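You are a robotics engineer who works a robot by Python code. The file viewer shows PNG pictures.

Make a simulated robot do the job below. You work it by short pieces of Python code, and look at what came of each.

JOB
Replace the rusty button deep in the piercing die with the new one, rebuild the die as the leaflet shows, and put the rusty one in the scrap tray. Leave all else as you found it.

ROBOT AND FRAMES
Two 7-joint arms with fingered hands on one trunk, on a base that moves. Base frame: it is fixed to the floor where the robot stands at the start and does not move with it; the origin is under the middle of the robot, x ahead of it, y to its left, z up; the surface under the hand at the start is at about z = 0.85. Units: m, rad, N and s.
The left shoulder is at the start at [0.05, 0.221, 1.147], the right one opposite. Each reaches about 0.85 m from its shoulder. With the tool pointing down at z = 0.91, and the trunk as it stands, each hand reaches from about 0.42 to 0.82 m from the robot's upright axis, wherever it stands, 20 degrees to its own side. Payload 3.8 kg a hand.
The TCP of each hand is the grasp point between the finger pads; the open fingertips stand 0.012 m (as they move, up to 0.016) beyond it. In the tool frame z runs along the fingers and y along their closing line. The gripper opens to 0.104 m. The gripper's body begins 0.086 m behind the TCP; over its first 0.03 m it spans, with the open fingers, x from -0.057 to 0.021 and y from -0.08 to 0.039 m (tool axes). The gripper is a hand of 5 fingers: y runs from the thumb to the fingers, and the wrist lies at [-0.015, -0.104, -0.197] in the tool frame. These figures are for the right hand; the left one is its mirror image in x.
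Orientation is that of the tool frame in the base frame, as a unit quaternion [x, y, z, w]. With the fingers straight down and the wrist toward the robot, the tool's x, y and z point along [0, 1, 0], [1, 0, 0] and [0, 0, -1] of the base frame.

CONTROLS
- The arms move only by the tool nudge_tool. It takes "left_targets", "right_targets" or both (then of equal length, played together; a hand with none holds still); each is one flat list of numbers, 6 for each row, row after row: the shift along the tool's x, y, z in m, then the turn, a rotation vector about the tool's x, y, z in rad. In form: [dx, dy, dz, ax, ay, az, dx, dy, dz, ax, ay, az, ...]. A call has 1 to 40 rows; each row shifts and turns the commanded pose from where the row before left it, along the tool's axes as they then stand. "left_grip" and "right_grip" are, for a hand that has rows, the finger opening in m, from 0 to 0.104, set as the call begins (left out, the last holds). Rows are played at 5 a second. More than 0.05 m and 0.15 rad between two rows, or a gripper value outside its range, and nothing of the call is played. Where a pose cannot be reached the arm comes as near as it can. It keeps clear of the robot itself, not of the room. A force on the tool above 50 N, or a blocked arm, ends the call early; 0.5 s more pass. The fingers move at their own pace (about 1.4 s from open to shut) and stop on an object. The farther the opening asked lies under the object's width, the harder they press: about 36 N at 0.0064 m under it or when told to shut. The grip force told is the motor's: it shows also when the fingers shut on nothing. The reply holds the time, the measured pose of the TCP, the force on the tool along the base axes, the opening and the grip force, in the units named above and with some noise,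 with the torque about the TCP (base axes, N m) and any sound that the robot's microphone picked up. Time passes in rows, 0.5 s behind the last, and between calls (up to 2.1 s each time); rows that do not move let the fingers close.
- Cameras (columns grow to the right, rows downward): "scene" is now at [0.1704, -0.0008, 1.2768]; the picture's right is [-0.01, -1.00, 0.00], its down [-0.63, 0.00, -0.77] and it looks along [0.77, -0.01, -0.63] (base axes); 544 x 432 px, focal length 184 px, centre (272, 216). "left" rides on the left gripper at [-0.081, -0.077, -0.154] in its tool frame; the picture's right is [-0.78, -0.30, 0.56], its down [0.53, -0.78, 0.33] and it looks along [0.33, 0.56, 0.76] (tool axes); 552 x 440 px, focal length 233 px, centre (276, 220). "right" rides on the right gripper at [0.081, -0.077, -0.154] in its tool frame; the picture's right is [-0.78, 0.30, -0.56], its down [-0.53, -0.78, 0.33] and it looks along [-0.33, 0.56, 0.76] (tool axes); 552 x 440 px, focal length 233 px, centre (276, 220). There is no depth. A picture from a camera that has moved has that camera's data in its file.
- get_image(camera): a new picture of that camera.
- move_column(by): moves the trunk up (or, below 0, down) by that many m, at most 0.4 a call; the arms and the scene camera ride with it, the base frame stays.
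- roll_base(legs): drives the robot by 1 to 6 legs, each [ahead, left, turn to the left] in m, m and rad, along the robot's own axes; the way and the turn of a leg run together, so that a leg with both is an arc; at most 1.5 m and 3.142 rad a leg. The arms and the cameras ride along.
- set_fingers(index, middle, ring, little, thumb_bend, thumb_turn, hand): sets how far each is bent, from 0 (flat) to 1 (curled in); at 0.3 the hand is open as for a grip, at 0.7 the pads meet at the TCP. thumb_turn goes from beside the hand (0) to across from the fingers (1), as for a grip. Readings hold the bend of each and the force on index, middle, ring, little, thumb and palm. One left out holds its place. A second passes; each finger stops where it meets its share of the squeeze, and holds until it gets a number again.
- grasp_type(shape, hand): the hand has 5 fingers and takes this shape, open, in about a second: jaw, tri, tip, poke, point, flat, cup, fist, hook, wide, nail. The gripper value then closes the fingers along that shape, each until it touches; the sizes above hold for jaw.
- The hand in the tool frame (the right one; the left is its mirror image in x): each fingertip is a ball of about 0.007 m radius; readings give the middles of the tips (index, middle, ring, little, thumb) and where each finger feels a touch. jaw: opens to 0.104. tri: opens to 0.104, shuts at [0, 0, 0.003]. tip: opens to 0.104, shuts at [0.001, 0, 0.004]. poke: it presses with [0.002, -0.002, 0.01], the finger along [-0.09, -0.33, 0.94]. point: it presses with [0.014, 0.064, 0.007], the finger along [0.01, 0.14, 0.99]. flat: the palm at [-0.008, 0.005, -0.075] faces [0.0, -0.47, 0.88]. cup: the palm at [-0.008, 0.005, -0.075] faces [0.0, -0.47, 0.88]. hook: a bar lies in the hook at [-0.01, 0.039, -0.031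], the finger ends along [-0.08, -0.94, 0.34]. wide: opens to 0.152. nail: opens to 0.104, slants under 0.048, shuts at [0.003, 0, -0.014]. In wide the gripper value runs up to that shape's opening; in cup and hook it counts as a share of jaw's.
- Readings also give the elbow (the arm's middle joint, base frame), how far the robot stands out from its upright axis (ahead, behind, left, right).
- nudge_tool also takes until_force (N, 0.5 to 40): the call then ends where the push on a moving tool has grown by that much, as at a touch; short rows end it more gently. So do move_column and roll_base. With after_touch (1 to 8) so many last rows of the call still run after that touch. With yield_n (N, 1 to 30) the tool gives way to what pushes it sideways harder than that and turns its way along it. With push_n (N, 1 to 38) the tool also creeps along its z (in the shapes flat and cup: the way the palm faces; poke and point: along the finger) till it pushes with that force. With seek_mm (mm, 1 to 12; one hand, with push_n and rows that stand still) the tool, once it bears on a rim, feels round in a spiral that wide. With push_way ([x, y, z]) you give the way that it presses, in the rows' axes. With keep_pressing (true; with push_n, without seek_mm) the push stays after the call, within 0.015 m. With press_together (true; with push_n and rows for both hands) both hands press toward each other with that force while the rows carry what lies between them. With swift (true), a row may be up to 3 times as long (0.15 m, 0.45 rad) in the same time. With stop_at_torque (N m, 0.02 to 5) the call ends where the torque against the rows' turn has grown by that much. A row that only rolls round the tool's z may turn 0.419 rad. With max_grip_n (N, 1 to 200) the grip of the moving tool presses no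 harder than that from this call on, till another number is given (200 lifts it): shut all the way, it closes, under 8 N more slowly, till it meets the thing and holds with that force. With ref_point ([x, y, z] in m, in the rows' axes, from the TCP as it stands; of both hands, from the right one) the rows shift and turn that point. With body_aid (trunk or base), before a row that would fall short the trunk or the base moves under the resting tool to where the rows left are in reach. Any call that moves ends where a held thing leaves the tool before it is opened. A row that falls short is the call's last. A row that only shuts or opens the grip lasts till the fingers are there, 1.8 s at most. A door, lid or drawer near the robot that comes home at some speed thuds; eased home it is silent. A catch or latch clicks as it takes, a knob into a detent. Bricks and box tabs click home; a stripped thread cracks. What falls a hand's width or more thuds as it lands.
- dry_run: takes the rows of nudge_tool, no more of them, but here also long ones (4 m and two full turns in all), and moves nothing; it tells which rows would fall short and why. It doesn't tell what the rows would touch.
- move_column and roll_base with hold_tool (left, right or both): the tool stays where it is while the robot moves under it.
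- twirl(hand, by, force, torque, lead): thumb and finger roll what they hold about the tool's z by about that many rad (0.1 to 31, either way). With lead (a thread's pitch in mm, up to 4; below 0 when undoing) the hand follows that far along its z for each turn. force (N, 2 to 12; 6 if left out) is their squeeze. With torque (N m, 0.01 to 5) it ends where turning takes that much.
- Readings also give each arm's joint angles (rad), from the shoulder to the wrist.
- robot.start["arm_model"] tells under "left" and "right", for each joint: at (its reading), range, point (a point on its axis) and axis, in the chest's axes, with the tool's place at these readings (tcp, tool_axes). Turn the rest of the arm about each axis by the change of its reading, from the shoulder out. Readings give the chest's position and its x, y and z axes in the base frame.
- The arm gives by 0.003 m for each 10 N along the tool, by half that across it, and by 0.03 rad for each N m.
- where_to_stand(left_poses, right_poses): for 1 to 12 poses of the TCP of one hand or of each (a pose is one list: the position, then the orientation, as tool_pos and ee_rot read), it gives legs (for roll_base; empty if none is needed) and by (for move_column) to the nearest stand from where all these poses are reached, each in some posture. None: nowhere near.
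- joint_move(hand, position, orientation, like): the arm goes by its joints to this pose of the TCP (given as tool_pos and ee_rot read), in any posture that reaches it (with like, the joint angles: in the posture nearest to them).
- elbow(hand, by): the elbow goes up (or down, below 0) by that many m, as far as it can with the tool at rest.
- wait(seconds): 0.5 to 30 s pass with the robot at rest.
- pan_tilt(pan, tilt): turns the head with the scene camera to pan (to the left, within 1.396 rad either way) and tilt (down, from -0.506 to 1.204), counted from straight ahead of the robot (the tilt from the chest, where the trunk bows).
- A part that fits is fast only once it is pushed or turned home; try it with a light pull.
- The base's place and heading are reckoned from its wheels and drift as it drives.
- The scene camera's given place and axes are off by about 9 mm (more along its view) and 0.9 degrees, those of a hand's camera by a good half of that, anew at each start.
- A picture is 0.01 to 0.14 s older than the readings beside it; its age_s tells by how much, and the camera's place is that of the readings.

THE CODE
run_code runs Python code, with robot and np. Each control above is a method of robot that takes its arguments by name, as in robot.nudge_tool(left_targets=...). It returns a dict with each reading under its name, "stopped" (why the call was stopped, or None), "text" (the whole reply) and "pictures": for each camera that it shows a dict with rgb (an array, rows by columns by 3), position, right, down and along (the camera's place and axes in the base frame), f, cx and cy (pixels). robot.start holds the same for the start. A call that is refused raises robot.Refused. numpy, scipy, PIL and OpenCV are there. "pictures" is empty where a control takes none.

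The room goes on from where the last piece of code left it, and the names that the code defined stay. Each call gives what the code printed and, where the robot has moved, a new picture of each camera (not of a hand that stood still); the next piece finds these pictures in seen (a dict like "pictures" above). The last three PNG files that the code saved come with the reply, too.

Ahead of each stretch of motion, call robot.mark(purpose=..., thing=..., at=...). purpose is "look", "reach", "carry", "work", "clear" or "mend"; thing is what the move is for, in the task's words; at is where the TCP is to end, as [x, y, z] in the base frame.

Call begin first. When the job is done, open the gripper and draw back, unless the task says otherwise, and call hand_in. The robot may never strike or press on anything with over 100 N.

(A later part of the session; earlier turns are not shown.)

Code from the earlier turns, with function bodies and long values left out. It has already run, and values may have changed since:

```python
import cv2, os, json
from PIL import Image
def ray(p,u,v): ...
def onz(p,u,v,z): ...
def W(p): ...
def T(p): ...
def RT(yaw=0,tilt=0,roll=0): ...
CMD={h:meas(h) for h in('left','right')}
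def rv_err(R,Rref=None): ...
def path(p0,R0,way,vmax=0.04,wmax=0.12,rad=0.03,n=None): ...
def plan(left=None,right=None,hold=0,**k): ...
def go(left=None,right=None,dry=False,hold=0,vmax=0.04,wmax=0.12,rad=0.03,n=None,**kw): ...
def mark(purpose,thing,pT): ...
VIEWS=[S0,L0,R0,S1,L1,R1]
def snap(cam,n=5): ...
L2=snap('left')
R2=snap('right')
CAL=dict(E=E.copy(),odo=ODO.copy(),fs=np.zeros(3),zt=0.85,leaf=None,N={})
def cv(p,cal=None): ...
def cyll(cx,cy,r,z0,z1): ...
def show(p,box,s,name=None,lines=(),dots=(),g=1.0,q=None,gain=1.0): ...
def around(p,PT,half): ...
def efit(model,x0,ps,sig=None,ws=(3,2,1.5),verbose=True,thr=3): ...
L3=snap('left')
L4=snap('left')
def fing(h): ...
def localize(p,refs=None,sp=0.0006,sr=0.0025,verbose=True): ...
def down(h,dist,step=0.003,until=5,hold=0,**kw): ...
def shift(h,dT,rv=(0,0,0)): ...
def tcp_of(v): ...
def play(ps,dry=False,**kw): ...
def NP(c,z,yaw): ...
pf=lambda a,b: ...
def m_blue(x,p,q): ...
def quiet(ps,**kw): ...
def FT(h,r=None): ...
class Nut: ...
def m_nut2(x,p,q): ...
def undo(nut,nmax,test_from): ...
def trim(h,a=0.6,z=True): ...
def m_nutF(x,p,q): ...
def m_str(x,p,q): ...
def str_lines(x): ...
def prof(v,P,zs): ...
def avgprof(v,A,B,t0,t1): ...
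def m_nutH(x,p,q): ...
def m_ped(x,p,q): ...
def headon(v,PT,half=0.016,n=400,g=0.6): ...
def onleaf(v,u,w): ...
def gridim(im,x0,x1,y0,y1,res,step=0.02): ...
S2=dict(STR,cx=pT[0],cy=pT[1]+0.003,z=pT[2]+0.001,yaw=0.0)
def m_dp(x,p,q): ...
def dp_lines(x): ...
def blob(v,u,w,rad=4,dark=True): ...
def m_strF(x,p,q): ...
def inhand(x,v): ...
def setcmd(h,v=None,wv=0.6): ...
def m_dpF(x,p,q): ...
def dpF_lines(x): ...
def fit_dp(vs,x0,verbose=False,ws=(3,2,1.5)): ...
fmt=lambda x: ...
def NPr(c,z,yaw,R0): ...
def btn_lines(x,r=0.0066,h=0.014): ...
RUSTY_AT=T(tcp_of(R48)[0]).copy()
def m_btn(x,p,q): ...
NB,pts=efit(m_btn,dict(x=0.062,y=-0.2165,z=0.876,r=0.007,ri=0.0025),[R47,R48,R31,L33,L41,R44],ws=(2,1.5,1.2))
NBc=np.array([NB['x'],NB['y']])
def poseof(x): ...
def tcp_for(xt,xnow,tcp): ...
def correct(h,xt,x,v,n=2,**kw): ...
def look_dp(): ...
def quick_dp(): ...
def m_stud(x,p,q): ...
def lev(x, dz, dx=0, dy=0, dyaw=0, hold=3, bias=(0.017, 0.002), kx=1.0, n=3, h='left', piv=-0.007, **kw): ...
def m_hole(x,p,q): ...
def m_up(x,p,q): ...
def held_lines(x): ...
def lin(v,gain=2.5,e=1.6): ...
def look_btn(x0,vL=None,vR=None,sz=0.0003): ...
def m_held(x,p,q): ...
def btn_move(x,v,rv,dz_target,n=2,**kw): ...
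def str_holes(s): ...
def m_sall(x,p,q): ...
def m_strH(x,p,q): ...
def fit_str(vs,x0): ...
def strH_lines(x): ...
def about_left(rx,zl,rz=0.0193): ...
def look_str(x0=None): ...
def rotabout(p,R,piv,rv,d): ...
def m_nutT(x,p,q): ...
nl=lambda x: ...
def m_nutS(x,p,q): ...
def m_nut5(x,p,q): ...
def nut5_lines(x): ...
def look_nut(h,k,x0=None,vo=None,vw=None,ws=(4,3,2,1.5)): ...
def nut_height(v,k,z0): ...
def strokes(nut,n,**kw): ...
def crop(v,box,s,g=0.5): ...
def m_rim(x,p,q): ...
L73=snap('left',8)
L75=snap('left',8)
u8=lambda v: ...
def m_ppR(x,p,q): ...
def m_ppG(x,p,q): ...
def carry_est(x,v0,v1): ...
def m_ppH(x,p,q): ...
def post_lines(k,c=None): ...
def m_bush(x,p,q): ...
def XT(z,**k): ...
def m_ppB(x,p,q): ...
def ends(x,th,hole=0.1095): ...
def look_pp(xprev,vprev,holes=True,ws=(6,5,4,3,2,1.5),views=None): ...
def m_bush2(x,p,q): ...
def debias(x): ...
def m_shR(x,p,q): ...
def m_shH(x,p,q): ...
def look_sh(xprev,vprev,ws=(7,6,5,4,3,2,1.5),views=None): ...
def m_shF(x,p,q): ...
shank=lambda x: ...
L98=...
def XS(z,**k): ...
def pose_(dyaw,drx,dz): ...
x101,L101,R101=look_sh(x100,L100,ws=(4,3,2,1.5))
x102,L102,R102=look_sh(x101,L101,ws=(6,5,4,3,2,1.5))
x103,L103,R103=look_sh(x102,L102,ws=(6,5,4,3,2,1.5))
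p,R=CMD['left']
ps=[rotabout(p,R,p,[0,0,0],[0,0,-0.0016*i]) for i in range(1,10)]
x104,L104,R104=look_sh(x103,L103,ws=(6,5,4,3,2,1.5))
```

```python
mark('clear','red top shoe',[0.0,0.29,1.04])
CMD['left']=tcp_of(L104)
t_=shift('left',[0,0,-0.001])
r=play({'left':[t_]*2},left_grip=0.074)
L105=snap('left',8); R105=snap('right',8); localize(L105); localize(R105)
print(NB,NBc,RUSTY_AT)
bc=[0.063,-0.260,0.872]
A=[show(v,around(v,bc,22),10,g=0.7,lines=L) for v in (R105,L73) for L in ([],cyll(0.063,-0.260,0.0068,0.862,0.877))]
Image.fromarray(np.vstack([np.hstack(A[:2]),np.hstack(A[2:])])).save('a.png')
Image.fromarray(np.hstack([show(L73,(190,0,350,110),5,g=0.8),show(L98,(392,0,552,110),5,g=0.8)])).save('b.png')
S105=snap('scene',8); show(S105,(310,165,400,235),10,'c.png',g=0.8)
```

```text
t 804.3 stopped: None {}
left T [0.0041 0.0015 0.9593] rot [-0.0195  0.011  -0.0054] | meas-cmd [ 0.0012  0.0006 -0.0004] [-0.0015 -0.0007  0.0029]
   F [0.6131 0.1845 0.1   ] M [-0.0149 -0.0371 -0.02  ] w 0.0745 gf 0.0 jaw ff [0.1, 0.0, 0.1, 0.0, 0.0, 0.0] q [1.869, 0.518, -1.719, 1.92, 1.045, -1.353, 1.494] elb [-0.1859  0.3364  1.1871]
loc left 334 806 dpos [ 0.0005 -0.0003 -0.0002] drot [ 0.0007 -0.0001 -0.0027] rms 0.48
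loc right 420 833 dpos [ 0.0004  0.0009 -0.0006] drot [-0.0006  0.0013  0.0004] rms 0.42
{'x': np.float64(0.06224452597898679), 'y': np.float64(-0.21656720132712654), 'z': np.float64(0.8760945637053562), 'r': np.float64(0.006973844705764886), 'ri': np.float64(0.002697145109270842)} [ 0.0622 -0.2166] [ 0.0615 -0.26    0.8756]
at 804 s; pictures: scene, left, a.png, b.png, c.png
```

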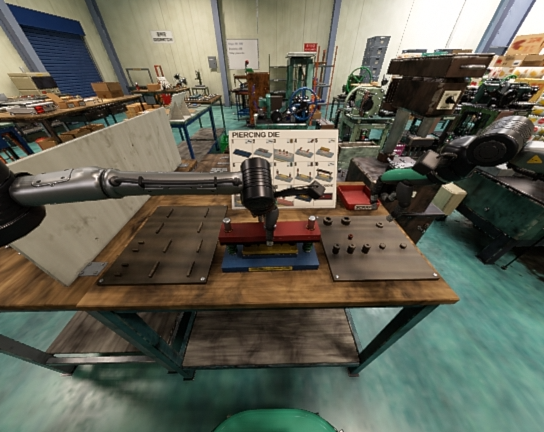

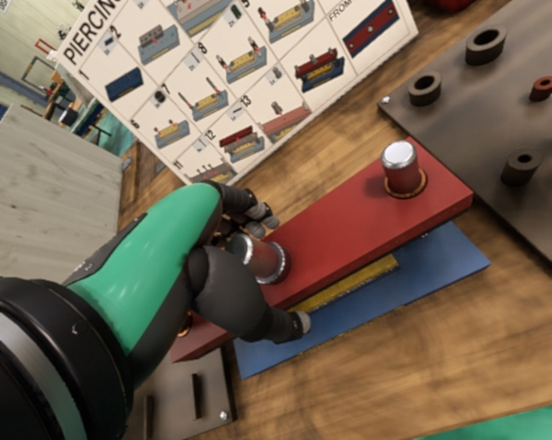

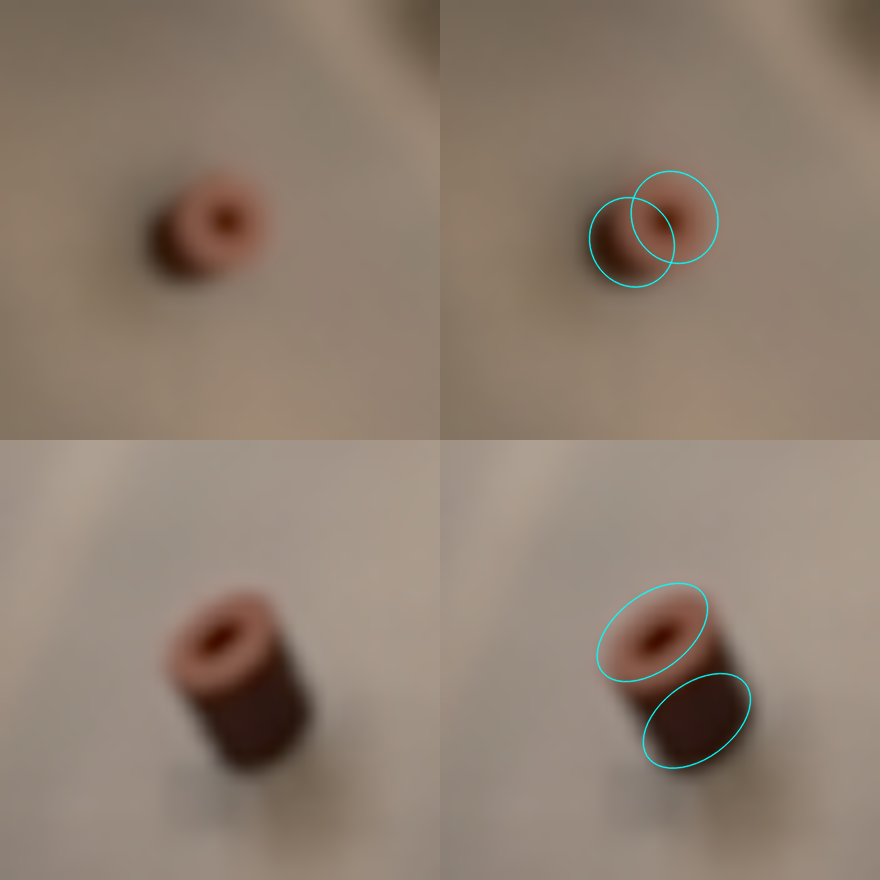

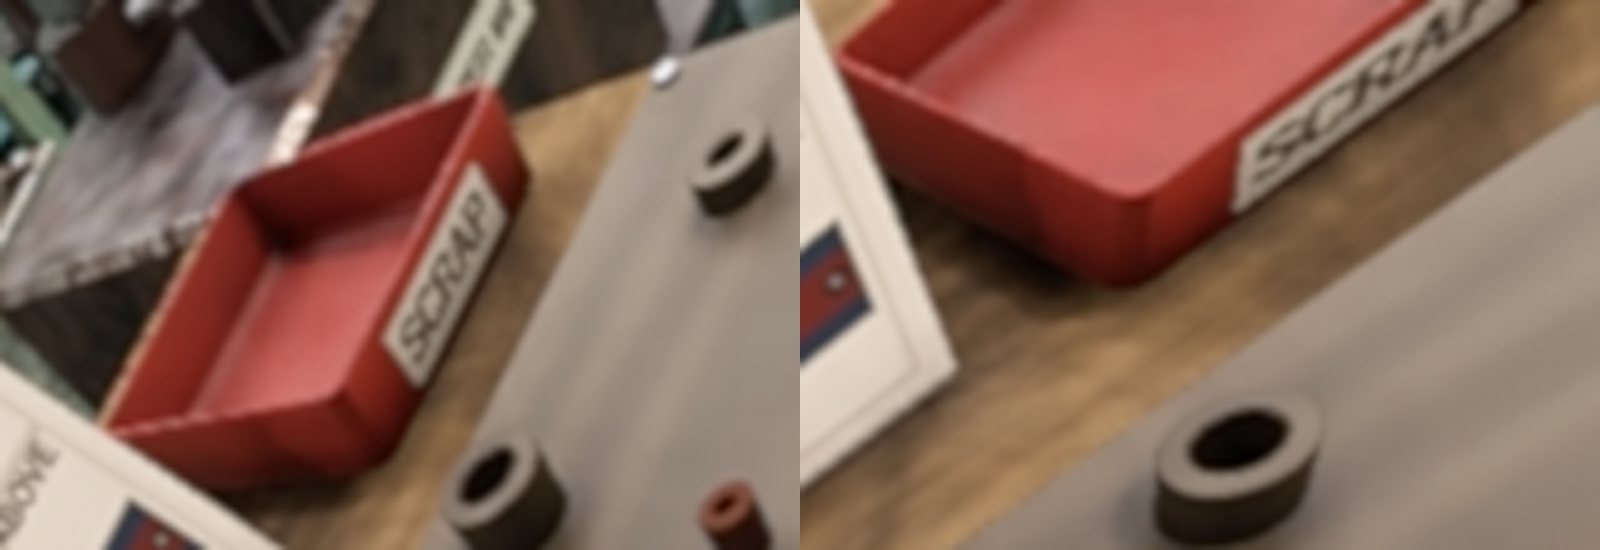

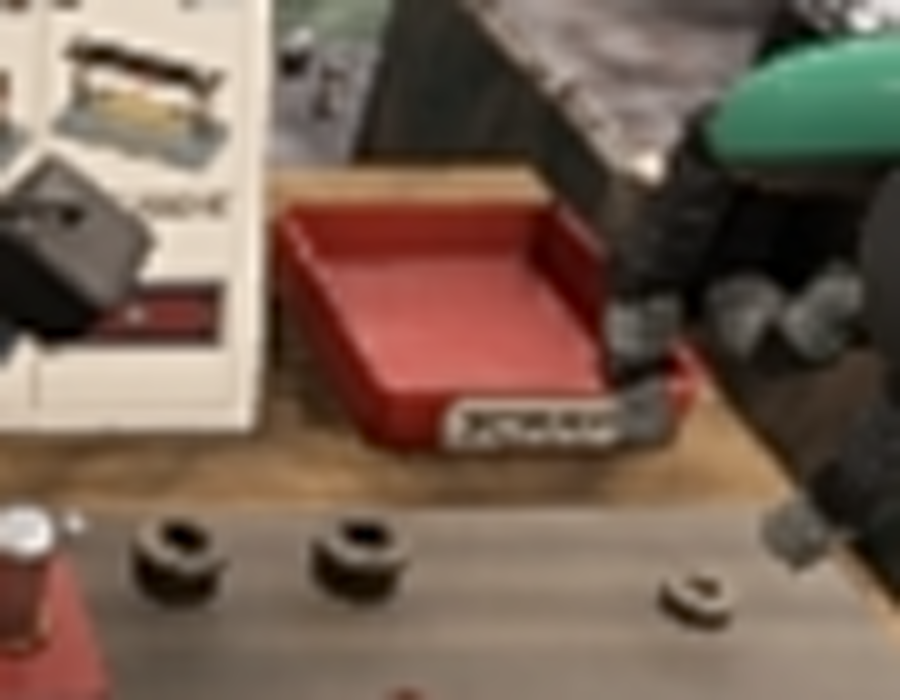

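```python
xb,pts=efit(m_btn,dict(x=0.0627,y=-0.2605,z=0.876,r=0.0068,ri=0.0027),[lin(v,4) for v in (R105,L73,L75)],sig=dict(x=.002,y=.002,z=.001,r=.0003,ri=.0004),ws=(2,1.5),thr=0.3); print(fmt(xb))
def tri2(obs):
    A=np.zeros((3,3)); b=np.zeros(3)
    for v,uv in obs:
        o,d=ray(cv(v),*uv); d=d/np.linalg.norm(d); M=np.eye(3)-np.outer(d,d); A+=M; b+=M@o
    return T(np.linalg.solve(A,b))
print('FL',tri2([(L73,(257.6,79.4)),(L98,(458,39.4)),(S105,(348.5,204))]))
print('BR',tri2([(L73,(237.6,37.4)),(S105,(365.5,185.3))]))
for z in (0.885,0.89):
    print(z,[T(onz(cv(L73),*uv,z)).round(3) for uv in ((257.6,79.4),(288,17.6),(237.6,37.4),(212,86.6))],[T(onz(cv(L98),*uv,z)).round(3) for uv in ((458,39.4),(400,10))])
    print('  scene',[T(onz(cv(S105),*uv,z)).round(3) for uv in ((348.5,204),(379.5,201.5),(365.5,185.3),(338,186))])
print('leaflet BR',T(onz(cv(L98),392+155/5,368/5,0.852)))
```

```text
edges [(24, 36), (31, 36), (0, 36)] med px 0.12 {'x': (0.06212, 0.0002), 'y': (-0.25968, 0.00018), 'z': (0.87598, 0.00025), 'r': (0.00673, 0.0001), 'ri': (0.00256, 0.0001)}
{'x': 0.0621, 'y': -0.2597, 'z': 0.876, 'r': 0.0067, 'ri': 0.0026}
FL [ 0.2331 -0.3104  0.8783]
BR [ 0.3821 -0.4395  0.8764]
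0.885 [array([ 0.221, -0.303,  0.885]), array([ 0.224, -0.425,  0.885]), array([ 0.361, -0.424,  0.885]), array([ 0.359, -0.305,  0.885])] [array([ 0.227, -0.305,  0.885]), array([ 0.367, -0.308,  0.885])]
  scene [array([ 0.224, -0.305,  0.885]), array([ 0.238, -0.433,  0.885]), array([ 0.367, -0.431,  0.885]), array([ 0.364, -0.305,  0.885])]
0.89 [array([ 0.212, -0.297,  0.89 ]), array([ 0.215, -0.416,  0.89 ]), array([ 0.349, -0.415,  0.89 ]), array([ 0.347, -0.299,  0.89 ])] [array([ 0.222, -0.301,  0.89 ]), array([ 0.36 , -0.305,  0.89 ])]
  scene [array([ 0.217, -0.301,  0.89 ]), array([ 0.231, -0.427,  0.89 ]), array([ 0.358, -0.425,  0.89 ]), array([ 0.355, -0.302,  0.89 ])]
leaflet BR [ 0.2462 -0.2667  0.852 ]
at 804 s; pictures: none, as the robot has not moved
```

```python
CMD['right']=tcp_of(R105); CMD['left']=tcp_of(L105)
gB=(0.0618,-0.2597)
w0=[NP(gB,0.93,0.15),NP(gB,0.876,0.15),NP(gB,0.93,0.15)]
for xx,yy,yw,tl in ((0.275,-0.365,-0.15,0),(0.29,-0.365,-0.15,0),(0.275,-0.365,-0.3,0.1),(0.29,-0.365,-0.3,0.1),(0.29,-0.365,-0.3,0.2),(0.30,-0.37,-0.3,0.2),(0.30,-0.37,-0.3,0.3)):
    w=w0+[(W([xx-0.01,yy,0.93]),RT(yw,tl)),(W([xx,yy,0.870]),RT(yw,tl))]
    print(xx,yy,yw,tl,end=' ')
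    rr=go(right=w,dry=True,vmax=0.045)
print(rr['text'])
```

```text
0.275 -0.365 -0.15 0 13 rows: right hand would fall short: row 11, 12, 13 (row 11: joint 7 at its end (1 is at the shoulder); short by 0.01 m and 0.017 rad; the last pose is in reach with the trunk moved by -0.05 m; with body_aid the robot looks for a place from which the rows are in reach)
0.29 -0.365 -0.15 0 14 rows: right hand would fall short: row 12, 13 (row 12: joint 7 at its end (1 is at the shoulder); short by 0.029 m and 0.035 rad; the last pose is in reach with the trunk moved by -0.1 m; with body_aid the robot looks for a place from which the rows are in reach)
0.275 -0.365 -0.3 0.1 13 rows: right hand would fall short: row 13 (row 13: the arm is stretched; short by 0.008 m and 0.0 rad; the last pose is in reach with the trunk moved by -0.15 m; with body_aid the robot looks for a place from which the rows are in reach)
0.29 -0.365 -0.3 0.1 14 rows: right hand would fall short: row 13, 14 (row 13: the arm is stretched; short by 0.028 m and 0.0 rad; the last pose is in reach with the trunk moved by -0.15 m; with body_aid the robot looks for a place from which the rows are in reach)
0.29 -0.365 -0.3 0.2 14 rows: every row is in reach
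0.3 -0.37 -0.3 0.2 14 rows: right hand would fall short: row 13, 14 (row 13: the arm is stretched; short by 0.02 m and 0.0 rad; the last pose is in reach with the trunk moved by -0.15 m; with body_aid the robot looks for a place from which the rows are in reach)
0.3 -0.37 -0.3 0.3 14 rows: every row is in reach
every row is in reach
right fingertips at the last pose, as now bent (base frame): [[1.017, -0.189, 0.873], [0.976, -0.201, 0.914], [0.972, -0.217, 0.921], [0.97, -0.229, 0.927], [0.97, -0.192, 0.86]]
at 804 s; pictures: scene
```

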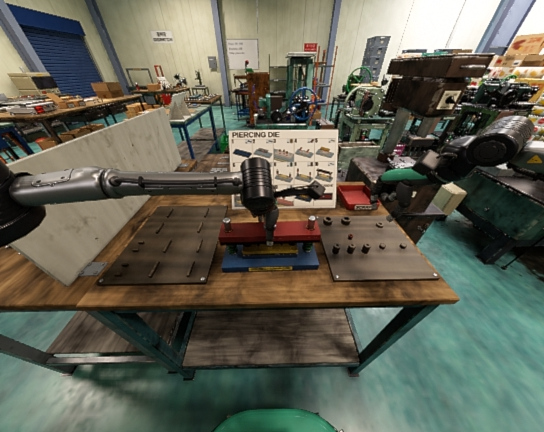

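```python
wl=[(W([0.004,0.002,1.04]),RT(-0.01)),NP((0.0,0.10),1.045,-0.12),NP((-0.006,0.285),1.03,-0.3)]
wr=[NP(gB,0.925,0.15),NP(gB,0.8765,0.15)]
ps=plan(wl,wr,vmax=0.04,rad=0.025)
print([T(p).round(3).tolist() for p,R in ps['left']]); print([T(p).round(3).tolist() for p,R in ps['right']])
rr=play(ps,dry=True)
if 'every row' in rr['text']:
    mark('reach','rusty button',[gB[0],gB[1],0.876])
    r=play(ps,right_grip=0.028,max_grip_n=10); fing('right')
    R106=snap('right',8); localize(R106); p,R=tcp_of(R106); print(T(p),rv_err(R))
    L106=snap('left',8); localize(L106)
    xb2,pts=efit(m_btn,dict(xb),[lin(R106,4)],sig=dict(x=.002,y=.002,z=.0002,r=.0002,ri=.0003),ws=(3,2,1.5),thr=0.3); print(fmt(xb2),'button top in tool',R.T@(W([xb2['x'],xb2['y'],xb2['z']])-p))
    show(R106,around(R106,[xb['x'],xb['y'],0.876],50),8,'a.png',g=0.7,lines=cyll(xb2['x'],xb2['y'],0.0067,0.862,0.876))
```

```text
[[0.004, 0.002, 0.974], [0.004, 0.002, 1.005], [0.004, 0.011, 1.036], [0.002, 0.045, 1.042], [0.001, 0.084, 1.044], [-0.001, 0.123, 1.043], [-0.002, 0.161, 1.04], [-0.003, 0.2, 1.037], [-0.004, 0.239, 1.034], [-0.005, 0.27, 1.031], [-0.006, 0.285, 1.03]]
[[0.005, -0.278, 1.015], [0.012, -0.276, 1.003], [0.021, -0.273, 0.989], [0.03, -0.27, 0.974], [0.04, -0.267, 0.96], [0.049, -0.264, 0.945], [0.056, -0.261, 0.93], [0.061, -0.26, 0.914], [0.062, -0.26, 0.897], [0.062, -0.26, 0.883], [0.062, -0.26, 0.876]]
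11 rows: every row is in reach
t 806.9 stopped: None {}
left T [-0.0065  0.2829  1.0317] rot [ 0.0011 -0.0017 -0.2989] | meas-cmd [-0.0005 -0.0021  0.0017] [ 0.0009 -0.0018  0.0011]
   F [-0.1856  0.0746  0.5   ] M [-0.0055  0.013   0.01  ] w 0.0745 gf 0.0 jaw ff [0.1, 0.1, 0.0, 0.0, 0.1, 0.1] q [1.888, 1.401, -1.548, 2.042, 1.457, -1.134, 0.389] elb [-0.3801  0.4988  1.1705]
right T [ 0.0617 -0.2606  0.8751] rot [0.     0.     0.1501] | meas-cmd [-0.0001 -0.0009 -0.0014] [0.     0.     0.0001]
   F [0.0373 0.0928 0.    ] M [ 0.0093 -0.0037 -0.03  ] w 0.0256 gf 0.1 tip ff [0.0, 0.1, 0.1, 0.1, 0.1, 0.0] q [1.525, 1.129, -1.592, 1.813, -2.103, 0.881, -2.419] elb [-0.3066 -0.4755  1.1299]
tips [[0.0004, 0.0208, 0.0046], [-0.008, -0.0036, -0.0475], [-0.0244, -0.0068, -0.0552], [-0.0363, -0.0084, -0.0619], [-0.0004, -0.0224, 0.0035]] touch None bend [0.58, 0.93, 0.95, 0.96, 0.6, 1.0]
loc right 186 150 dpos [-0.0004  0.0005  0.002 ] drot [-0.001  -0.0003  0.0007] rms 0.89
[ 0.0608 -0.2588  0.8762] [ 0.001  -0.001   0.1509]
loc left 549 543 dpos [-0.0004 -0.0009 -0.0013] drot [ 0.0005  0.0006 -0.0007] rms 0.43
edges [(32, 36)] med px 0.07 {'x': (0.06213, 0.00014), 'y': (-0.25939, 0.00012), 'z': (0.87598, 0.0002), 'r': (0.00668, 7e-05), 'ri': (0.00294, 9e-05)}
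{'x': 0.0621, 'y': -0.2594, 'z': 0.876, 'r': 0.0067, 'ri': 0.0029} button top in tool [-0.0008  0.0012  0.0003]
at 807 s; pictures: scene, right, left, a.png
```

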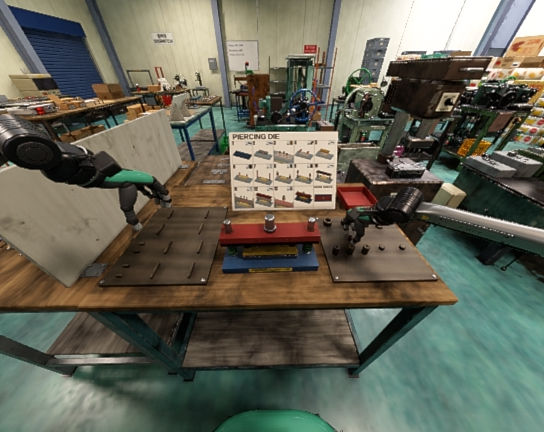

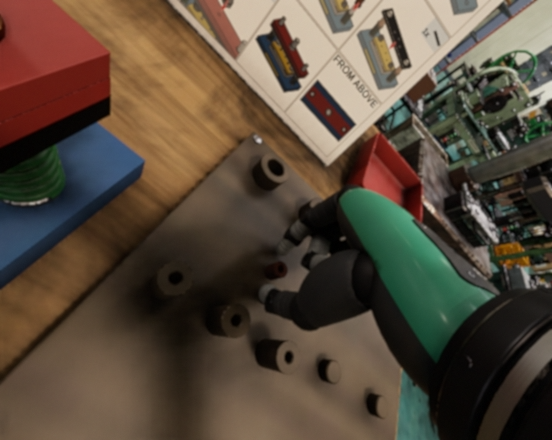

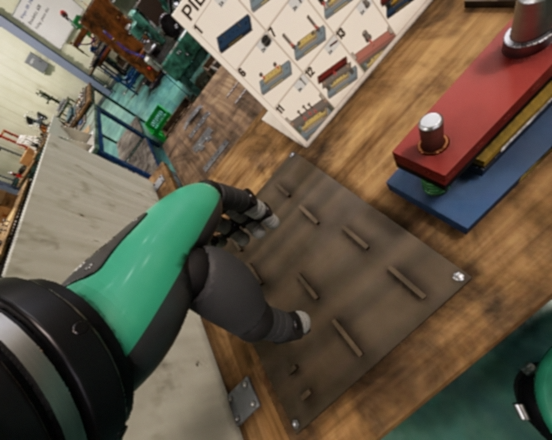

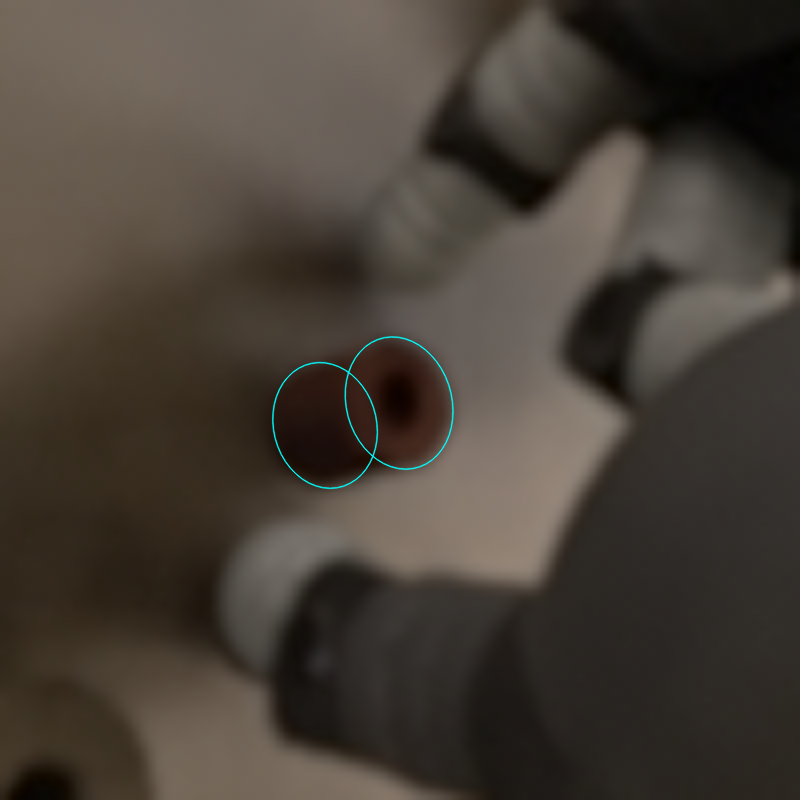

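```python
t_=shift('right',[0.0008,-0.0005,0.0])
r=play({'right':[t_]*3},right_grip=0.0,max_grip_n=10); fing('right')
ff=r['right_finger forces']
wr=[NP(gB,0.915,0.13),(W([0.19,-0.325,0.928]),RT(-0.2,0.15)),(W([0.293,-0.367,0.912]),RT(-0.3,0.3)),(W([0.298,-0.369,0.888]),RT(-0.3,0.3))]
ps=plan(None,wr,vmax=0.03,rad=0.025); print([T(p).round(3).tolist() for p,R in ps['right']])
rr=play(ps,dry=True)
if ff[0]>6 and ff[4]>6 and 'every row' in rr['text']:
    mark('carry','rusty button',[0.298,-0.369,0.873])
    r=play(ps); fing('right')
R107=snap('right',8); S107=snap('scene',8)
show(R107,(170,150,420,380),4,'a.png',g=0.7); show(S107,(310,165,400,235),10,'c.png',g=0.8)
```

```text
t 808.8 stopped: None {'left_mean force': [-0.13, -0.26, 0.15], 'right_mean force': [0.22, -0.54, -0.06]}
right T [ 0.0631 -0.2621  0.8744] rot [0.     0.     0.1501] | meas-cmd [ 0.0005 -0.0019 -0.0021] [0.     0.     0.0001]
   F [ 0.7604 -0.5214  0.2   ] M [0.013  0.0055 0.03  ] w 0.007 gf 10.6 tip ff [9.4, 0.0, 0.0, 0.1, 9.3, 0.0] q [1.525, 1.127, -1.592, 1.808, -2.1, 0.881, -2.424] elb [-0.3066 -0.4755  1.1299]
tips [[0.0021, 0.0096, 0.0055], [-0.0077, -0.0036, -0.0561], [-0.0244, -0.008, -0.0634], [-0.0363, -0.0062, -0.0684], [-0.0012, -0.0131, 0.0028]] touch [[0.0025, 0.0059, 0.0042], None, None, None, [-0.0007, -0.0075, 0.0024]] bend [0.66, 0.99, 1.0, 1.0, 0.66, 1.0]
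[[0.062, -0.26, 0.888], [0.064, -0.261, 0.908], [0.082, -0.27, 0.917], [0.107, -0.283, 0.92], [0.132, -0.296, 0.922], [0.157, -0.308, 0.925], [0.182, -0.321, 0.927], [0.208, -0.332, 0.925], [0.233, -0.343, 0.921], [0.259, -0.353, 0.917], [0.285, -0.364, 0.913], [0.296, -0.368, 0.899], [0.298, -0.369, 0.888]]
13 rows: every row is in reach
t 811.9 stopped: None {}
right T [ 0.2987 -0.3692  0.8872] rot [-0.0457 -0.296  -0.2958] | meas-cmd [ 0.0007 -0.0002 -0.0008] [-0.0007  0.0019  0.0018]
   F [-0.1856  0.0746  0.2   ] M [-0.0149 -0.0371 -0.03  ] w 0.0075 gf 9.5 tip ff [10.0, 0.0, 0.0, 0.0, 9.9, 0.1] q [1.522, 0.461, -1.487, 0.525, -2.206, 0.579, -2.45] elb [-0.1825 -0.3279  1.0958]
tips [[0.0, 0.0091, 0.0045], [-0.0083, -0.0021, -0.0579], [-0.0255, -0.0054, -0.065], [-0.0373, -0.0061, -0.0706], [0.0009, -0.0125, 0.0031]] touch [[0.0006, 0.0058, 0.0043], None, None, None, [0.0014, -0.0081, 0.0034]] bend [0.67, 1.0, 1.0, 1.0, 0.65, 1.0]
at 812 s; pictures: scene, right, a.png, c.png
```

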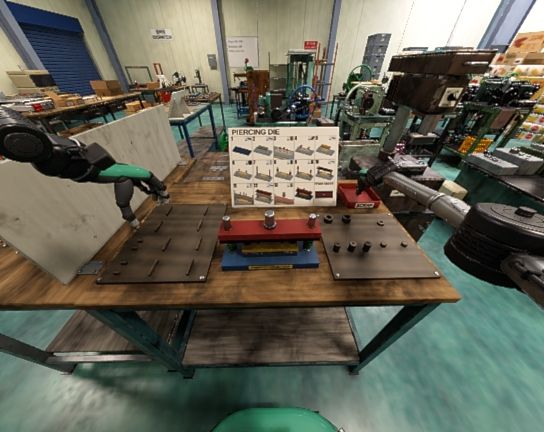

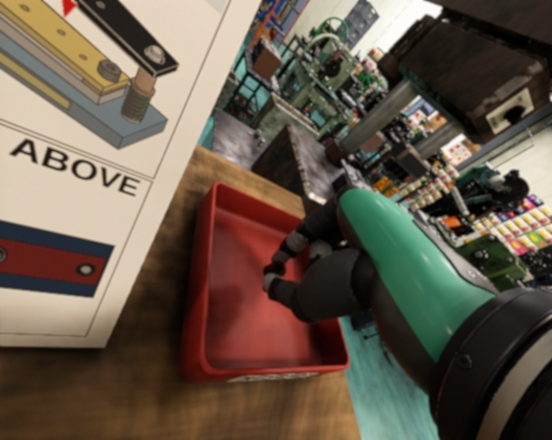

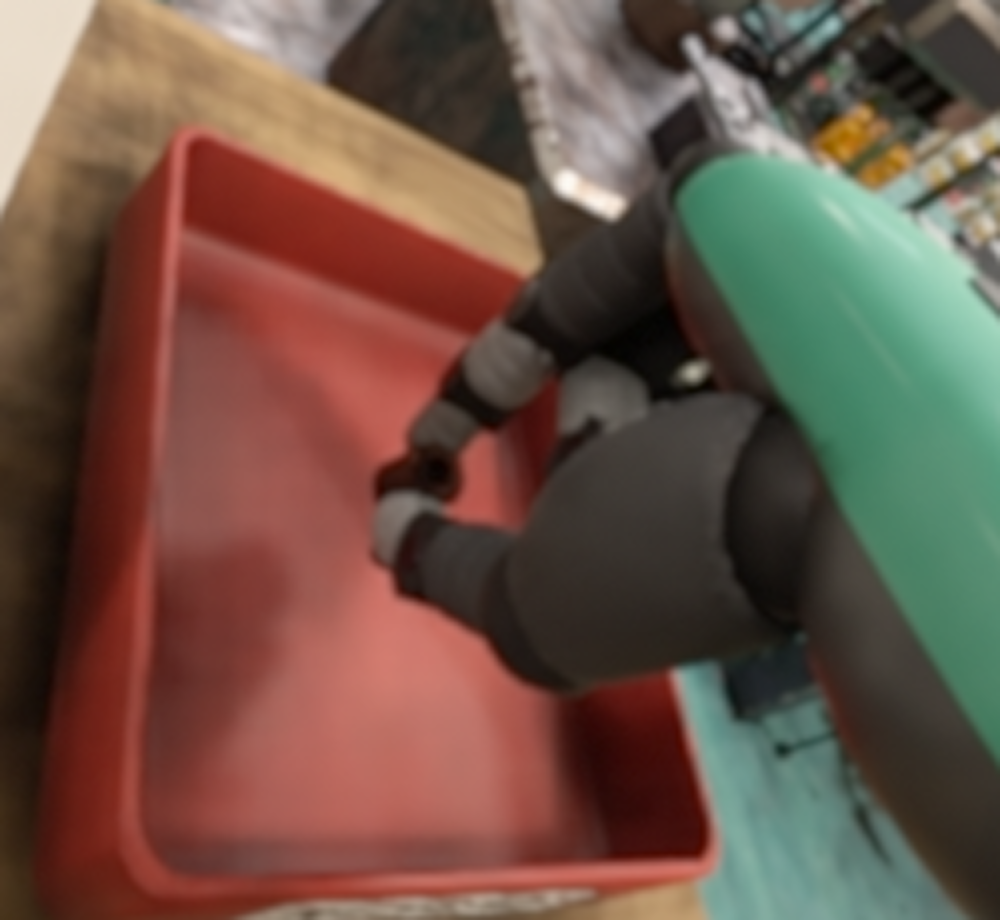

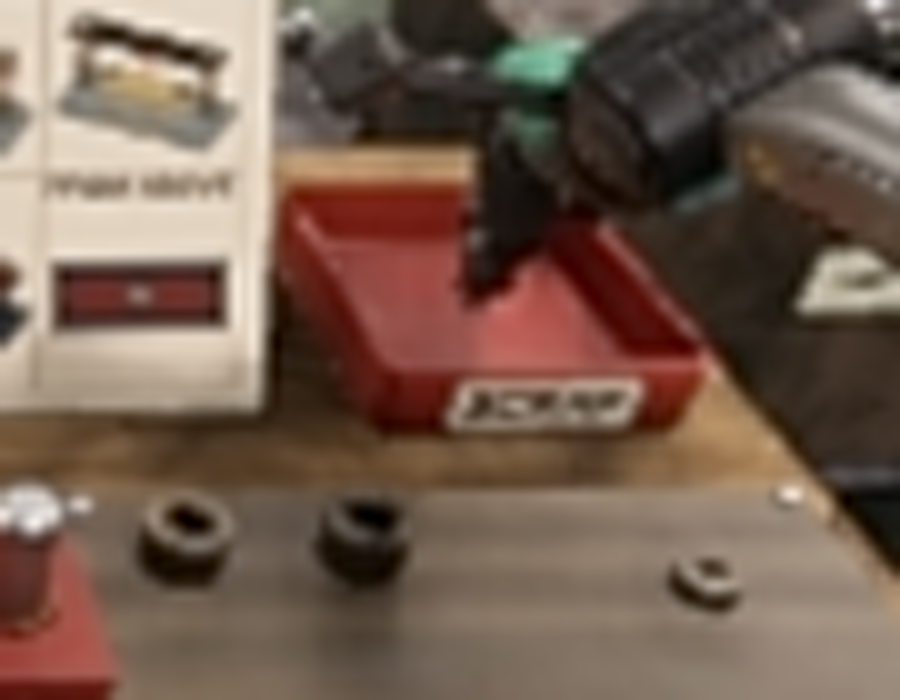

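```python
print(CAL['zt'])
r=down('right',0.022,step=0.003,until=1.8); fing('right')
R108=snap('right',8)
show(R108,(210,210,350,340),7,'a.png',g=0.7)
```

```text
0.8485306041011522
t 814.0 stopped: stopped in row 8 (right hand): the force on the tool changed by as much as was asked; the commanded pose now lies on the row's line, as far along as the tool got {}
right T [ 0.2991 -0.3702  0.87  ] rot [-0.0473 -0.2971 -0.2957] | meas-cmd [ 0.0011 -0.0012  0.    ] [-0.0025  0.0011  0.0016]
   F [-0.7987 -0.1099  0.4   ] M [ 0.0576  0.0092 -0.01  ] w 0.0065 gf 9.8 tip ff [9.9, 0.1, 0.1, 0.1, 10.9, 0.0] q [1.497, 0.429, -1.489, 0.468, -2.197, 0.541, -2.463] elb [-0.1808 -0.3206  1.0892]
tips [[0.0, 0.0091, 0.0045], [-0.0083, -0.0021, -0.0579], [-0.0242, -0.0041, -0.0653], [-0.0373, -0.0061, -0.0706], [-0.0004, -0.0127, 0.0033]] touch [[0.0016, 0.0053, 0.0035], None, None, None, [0.001, -0.0089, 0.0042]] bend [0.67, 1.0, 1.0, 1.0, 0.66, 1.0]
at 814 s; pictures: scene, right, a.png
```

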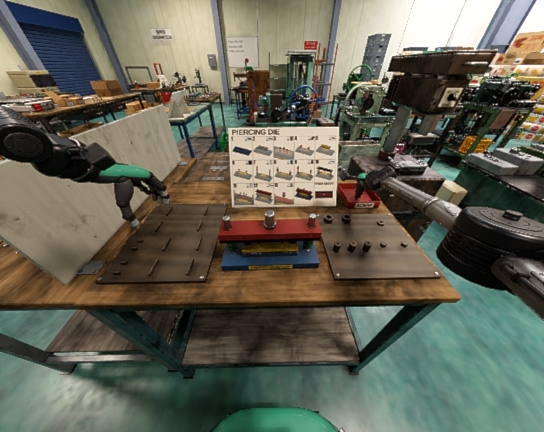

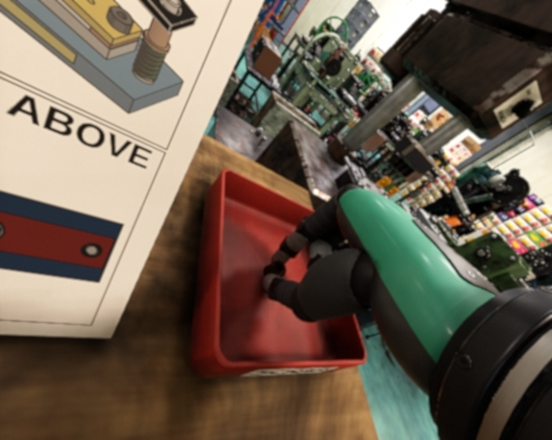

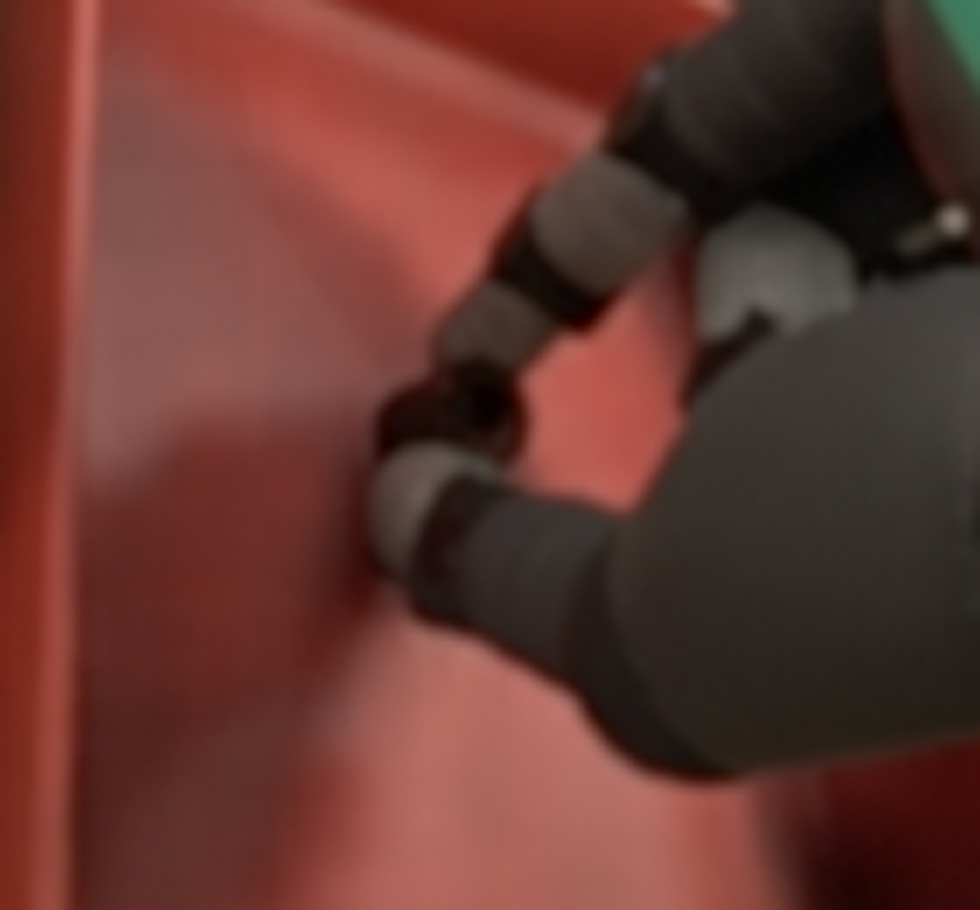

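```python
mark('clear','rusty button',[0.0,-0.30,1.03])
a1=shift('right',[0,0,0.002]); a2=shift('right',[0,0,0.003]); 
wr=[(W([0.293,-0.368,0.93]),RT(-0.3,0.3)),(W([0.16,-0.34,0.99]),RT(-0.08,0.12)),NP((0.0,-0.30),1.03,0.25)]
ps={'right':[a1,a2,a2]+path(*a2,wr,vmax=0.04,rad=0.03)}
rr=play(ps,dry=True)
if 'every row' in rr['text']:
    r=play(ps,right_grip=0.028); fing('right')
R109=snap('right',8); L109=snap('left',8); S109=snap('scene',10); localize(R109); localize(L109)
show(S109,(310,165,400,235),10,'c.png',g=0.8)
Image.fromarray(np.vstack([show(S109,(205,190,335,280),7,g=0.6),show(S2,(205,190,335,280),7,g=0.6)])).save('a.png')
Image.fromarray(np.hstack([show(L109,(352,0,552,240),3,g=0.7),show(R109,(0,0,200,240),3,g=0.7)])).save('b.png')
```

```text
14 rows: every row is in reach
t 817.1 stopped: None {}
right T [ 0.0005 -0.3003  1.0305] rot [-0.0033 -0.0022  0.2486] | meas-cmd [ 0.0005 -0.0003  0.0005] [-0.003  -0.0026 -0.0014]
   F [0.2985 0.7422 0.4   ] M [0.0019 0.0316 0.03  ] w 0.0245 gf 0.1 tip ff [0.0, 0.0, 0.0, 0.0, 0.1, 0.0] q [1.717, 1.391, -1.333, 2.018, -1.716, 1.19, -2.731] elb [-0.3718 -0.5078  1.1542]
tips [[0.0001, 0.0208, 0.0054], [-0.0081, -0.0037, -0.0472], [-0.025, -0.0083, -0.0557], [-0.037, -0.0078, -0.0625], [-0.0001, -0.021, 0.0028]] touch None bend [0.58, 0.93, 0.95, 0.96, 0.6, 1.0]
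loc right 550 686 dpos [ 0.0005 -0.0002 -0.0002] drot [-0.0009 -0.0005 -0.0019] rms 0.43
loc left 545 543 dpos [-0.0005 -0.0009 -0.0013] drot [ 0.0006  0.0005 -0.0008] rms 0.43
Traceback (most recent call last):
  File "code219", line 10, in <module>
    Image.fromarray(np.vstack([show(S109,(205,190,335,280),7,g=0.6),show(S2,(205,190,335,280),7,g=0.6)])).save('a.png')
                                                                    ~~~~^^^^^^^^^^^^^^^^^^^^^^^^^^^^^^
  File "code18", line 20, in show
    x0,y0,x1,y1=box; q=q or cv(p)
                            ~~^^^
  File "code17", line 5, in cv
    q=corr(p,cal['E'],cal['odo'],cal['N'].get(id(p))); q['f']=p['f']*(1+cal['fs'][CAMS.index(p['cam'])]); return q
  File "code11", line 38, in corr
    e=E[CAMS.index(p['cam'])]; R=Rc_(p); o=np.array(p['position'])+R@e[:3]; R=R@Rot.from_rotvec(e[3:6]).as_matrix()
                   ~^^^^^^^
KeyError: 'cam'
at 817 s; pictures: scene, right, c.png
```

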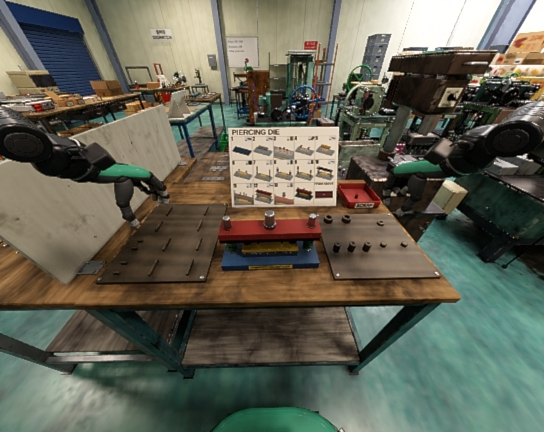

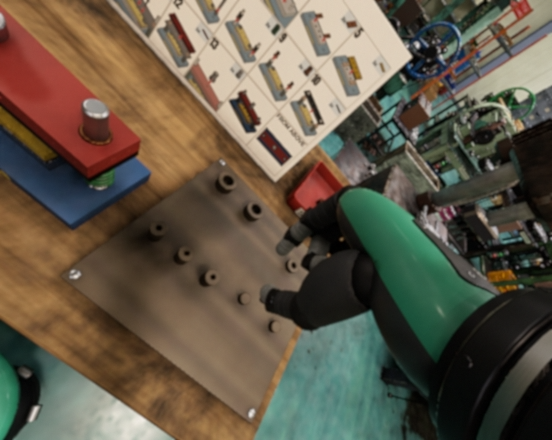

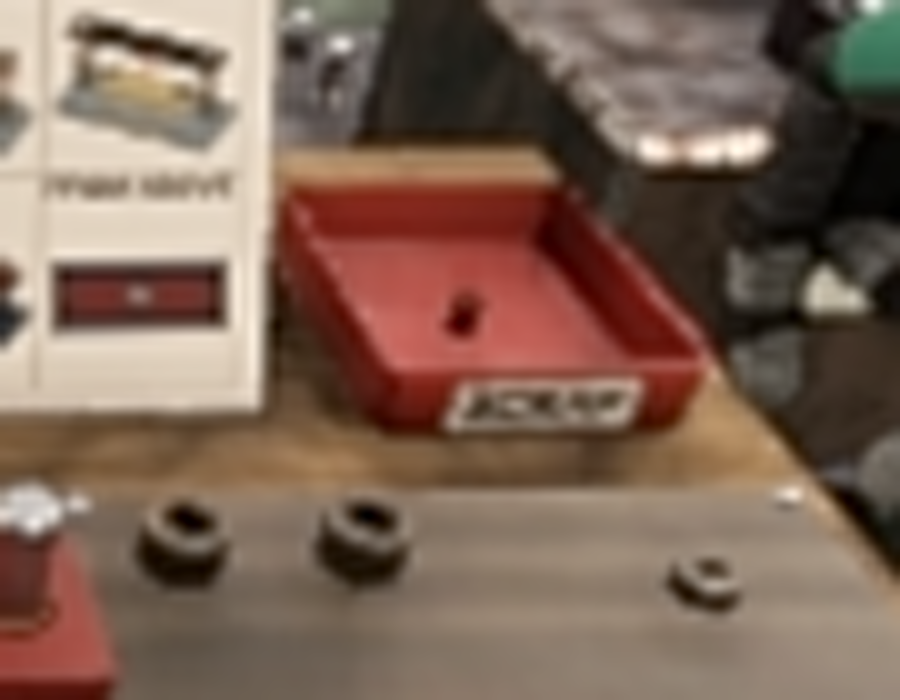

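```python
Sv=[v for v in VIEWS if v['cam']=='scene']; print(len(Sv))
def crp(v,box,s,g=0.7):
    a=v['f32'] if 'f32' in v else v['rgb'].astype(np.float32)
    a=np.clip(255*(np.clip(a[box[1]:box[3],box[0]:box[2]],0,255)/255)**g,0,255).astype(np.uint8)
    return cv2.resize(a,None,fx=s,fy=s,interpolation=cv2.INTER_CUBIC)
Image.fromarray(np.vstack([crp(S109,(90,120,460,300),3),crp(Sv[0],(90,120,460,300),3)])).save('a.png')
Image.fromarray(np.vstack([np.hstack([crp(L109,(352,0,552,240),3),crp(R109,(0,0,200,240),3)]),np.hstack([crp(L2,(352,0,552,240),3),crp(R2,(0,0,200,240),3)])])).save('b.png')
Image.fromarray(np.vstack([crp(S109,(205,190,335,280),7,0.6),crp(Sv[0],(205,190,335,280),7,0.6)])).save('c.png')
```

```text
29
at 817 s; pictures: a.png, b.png, c.png
```

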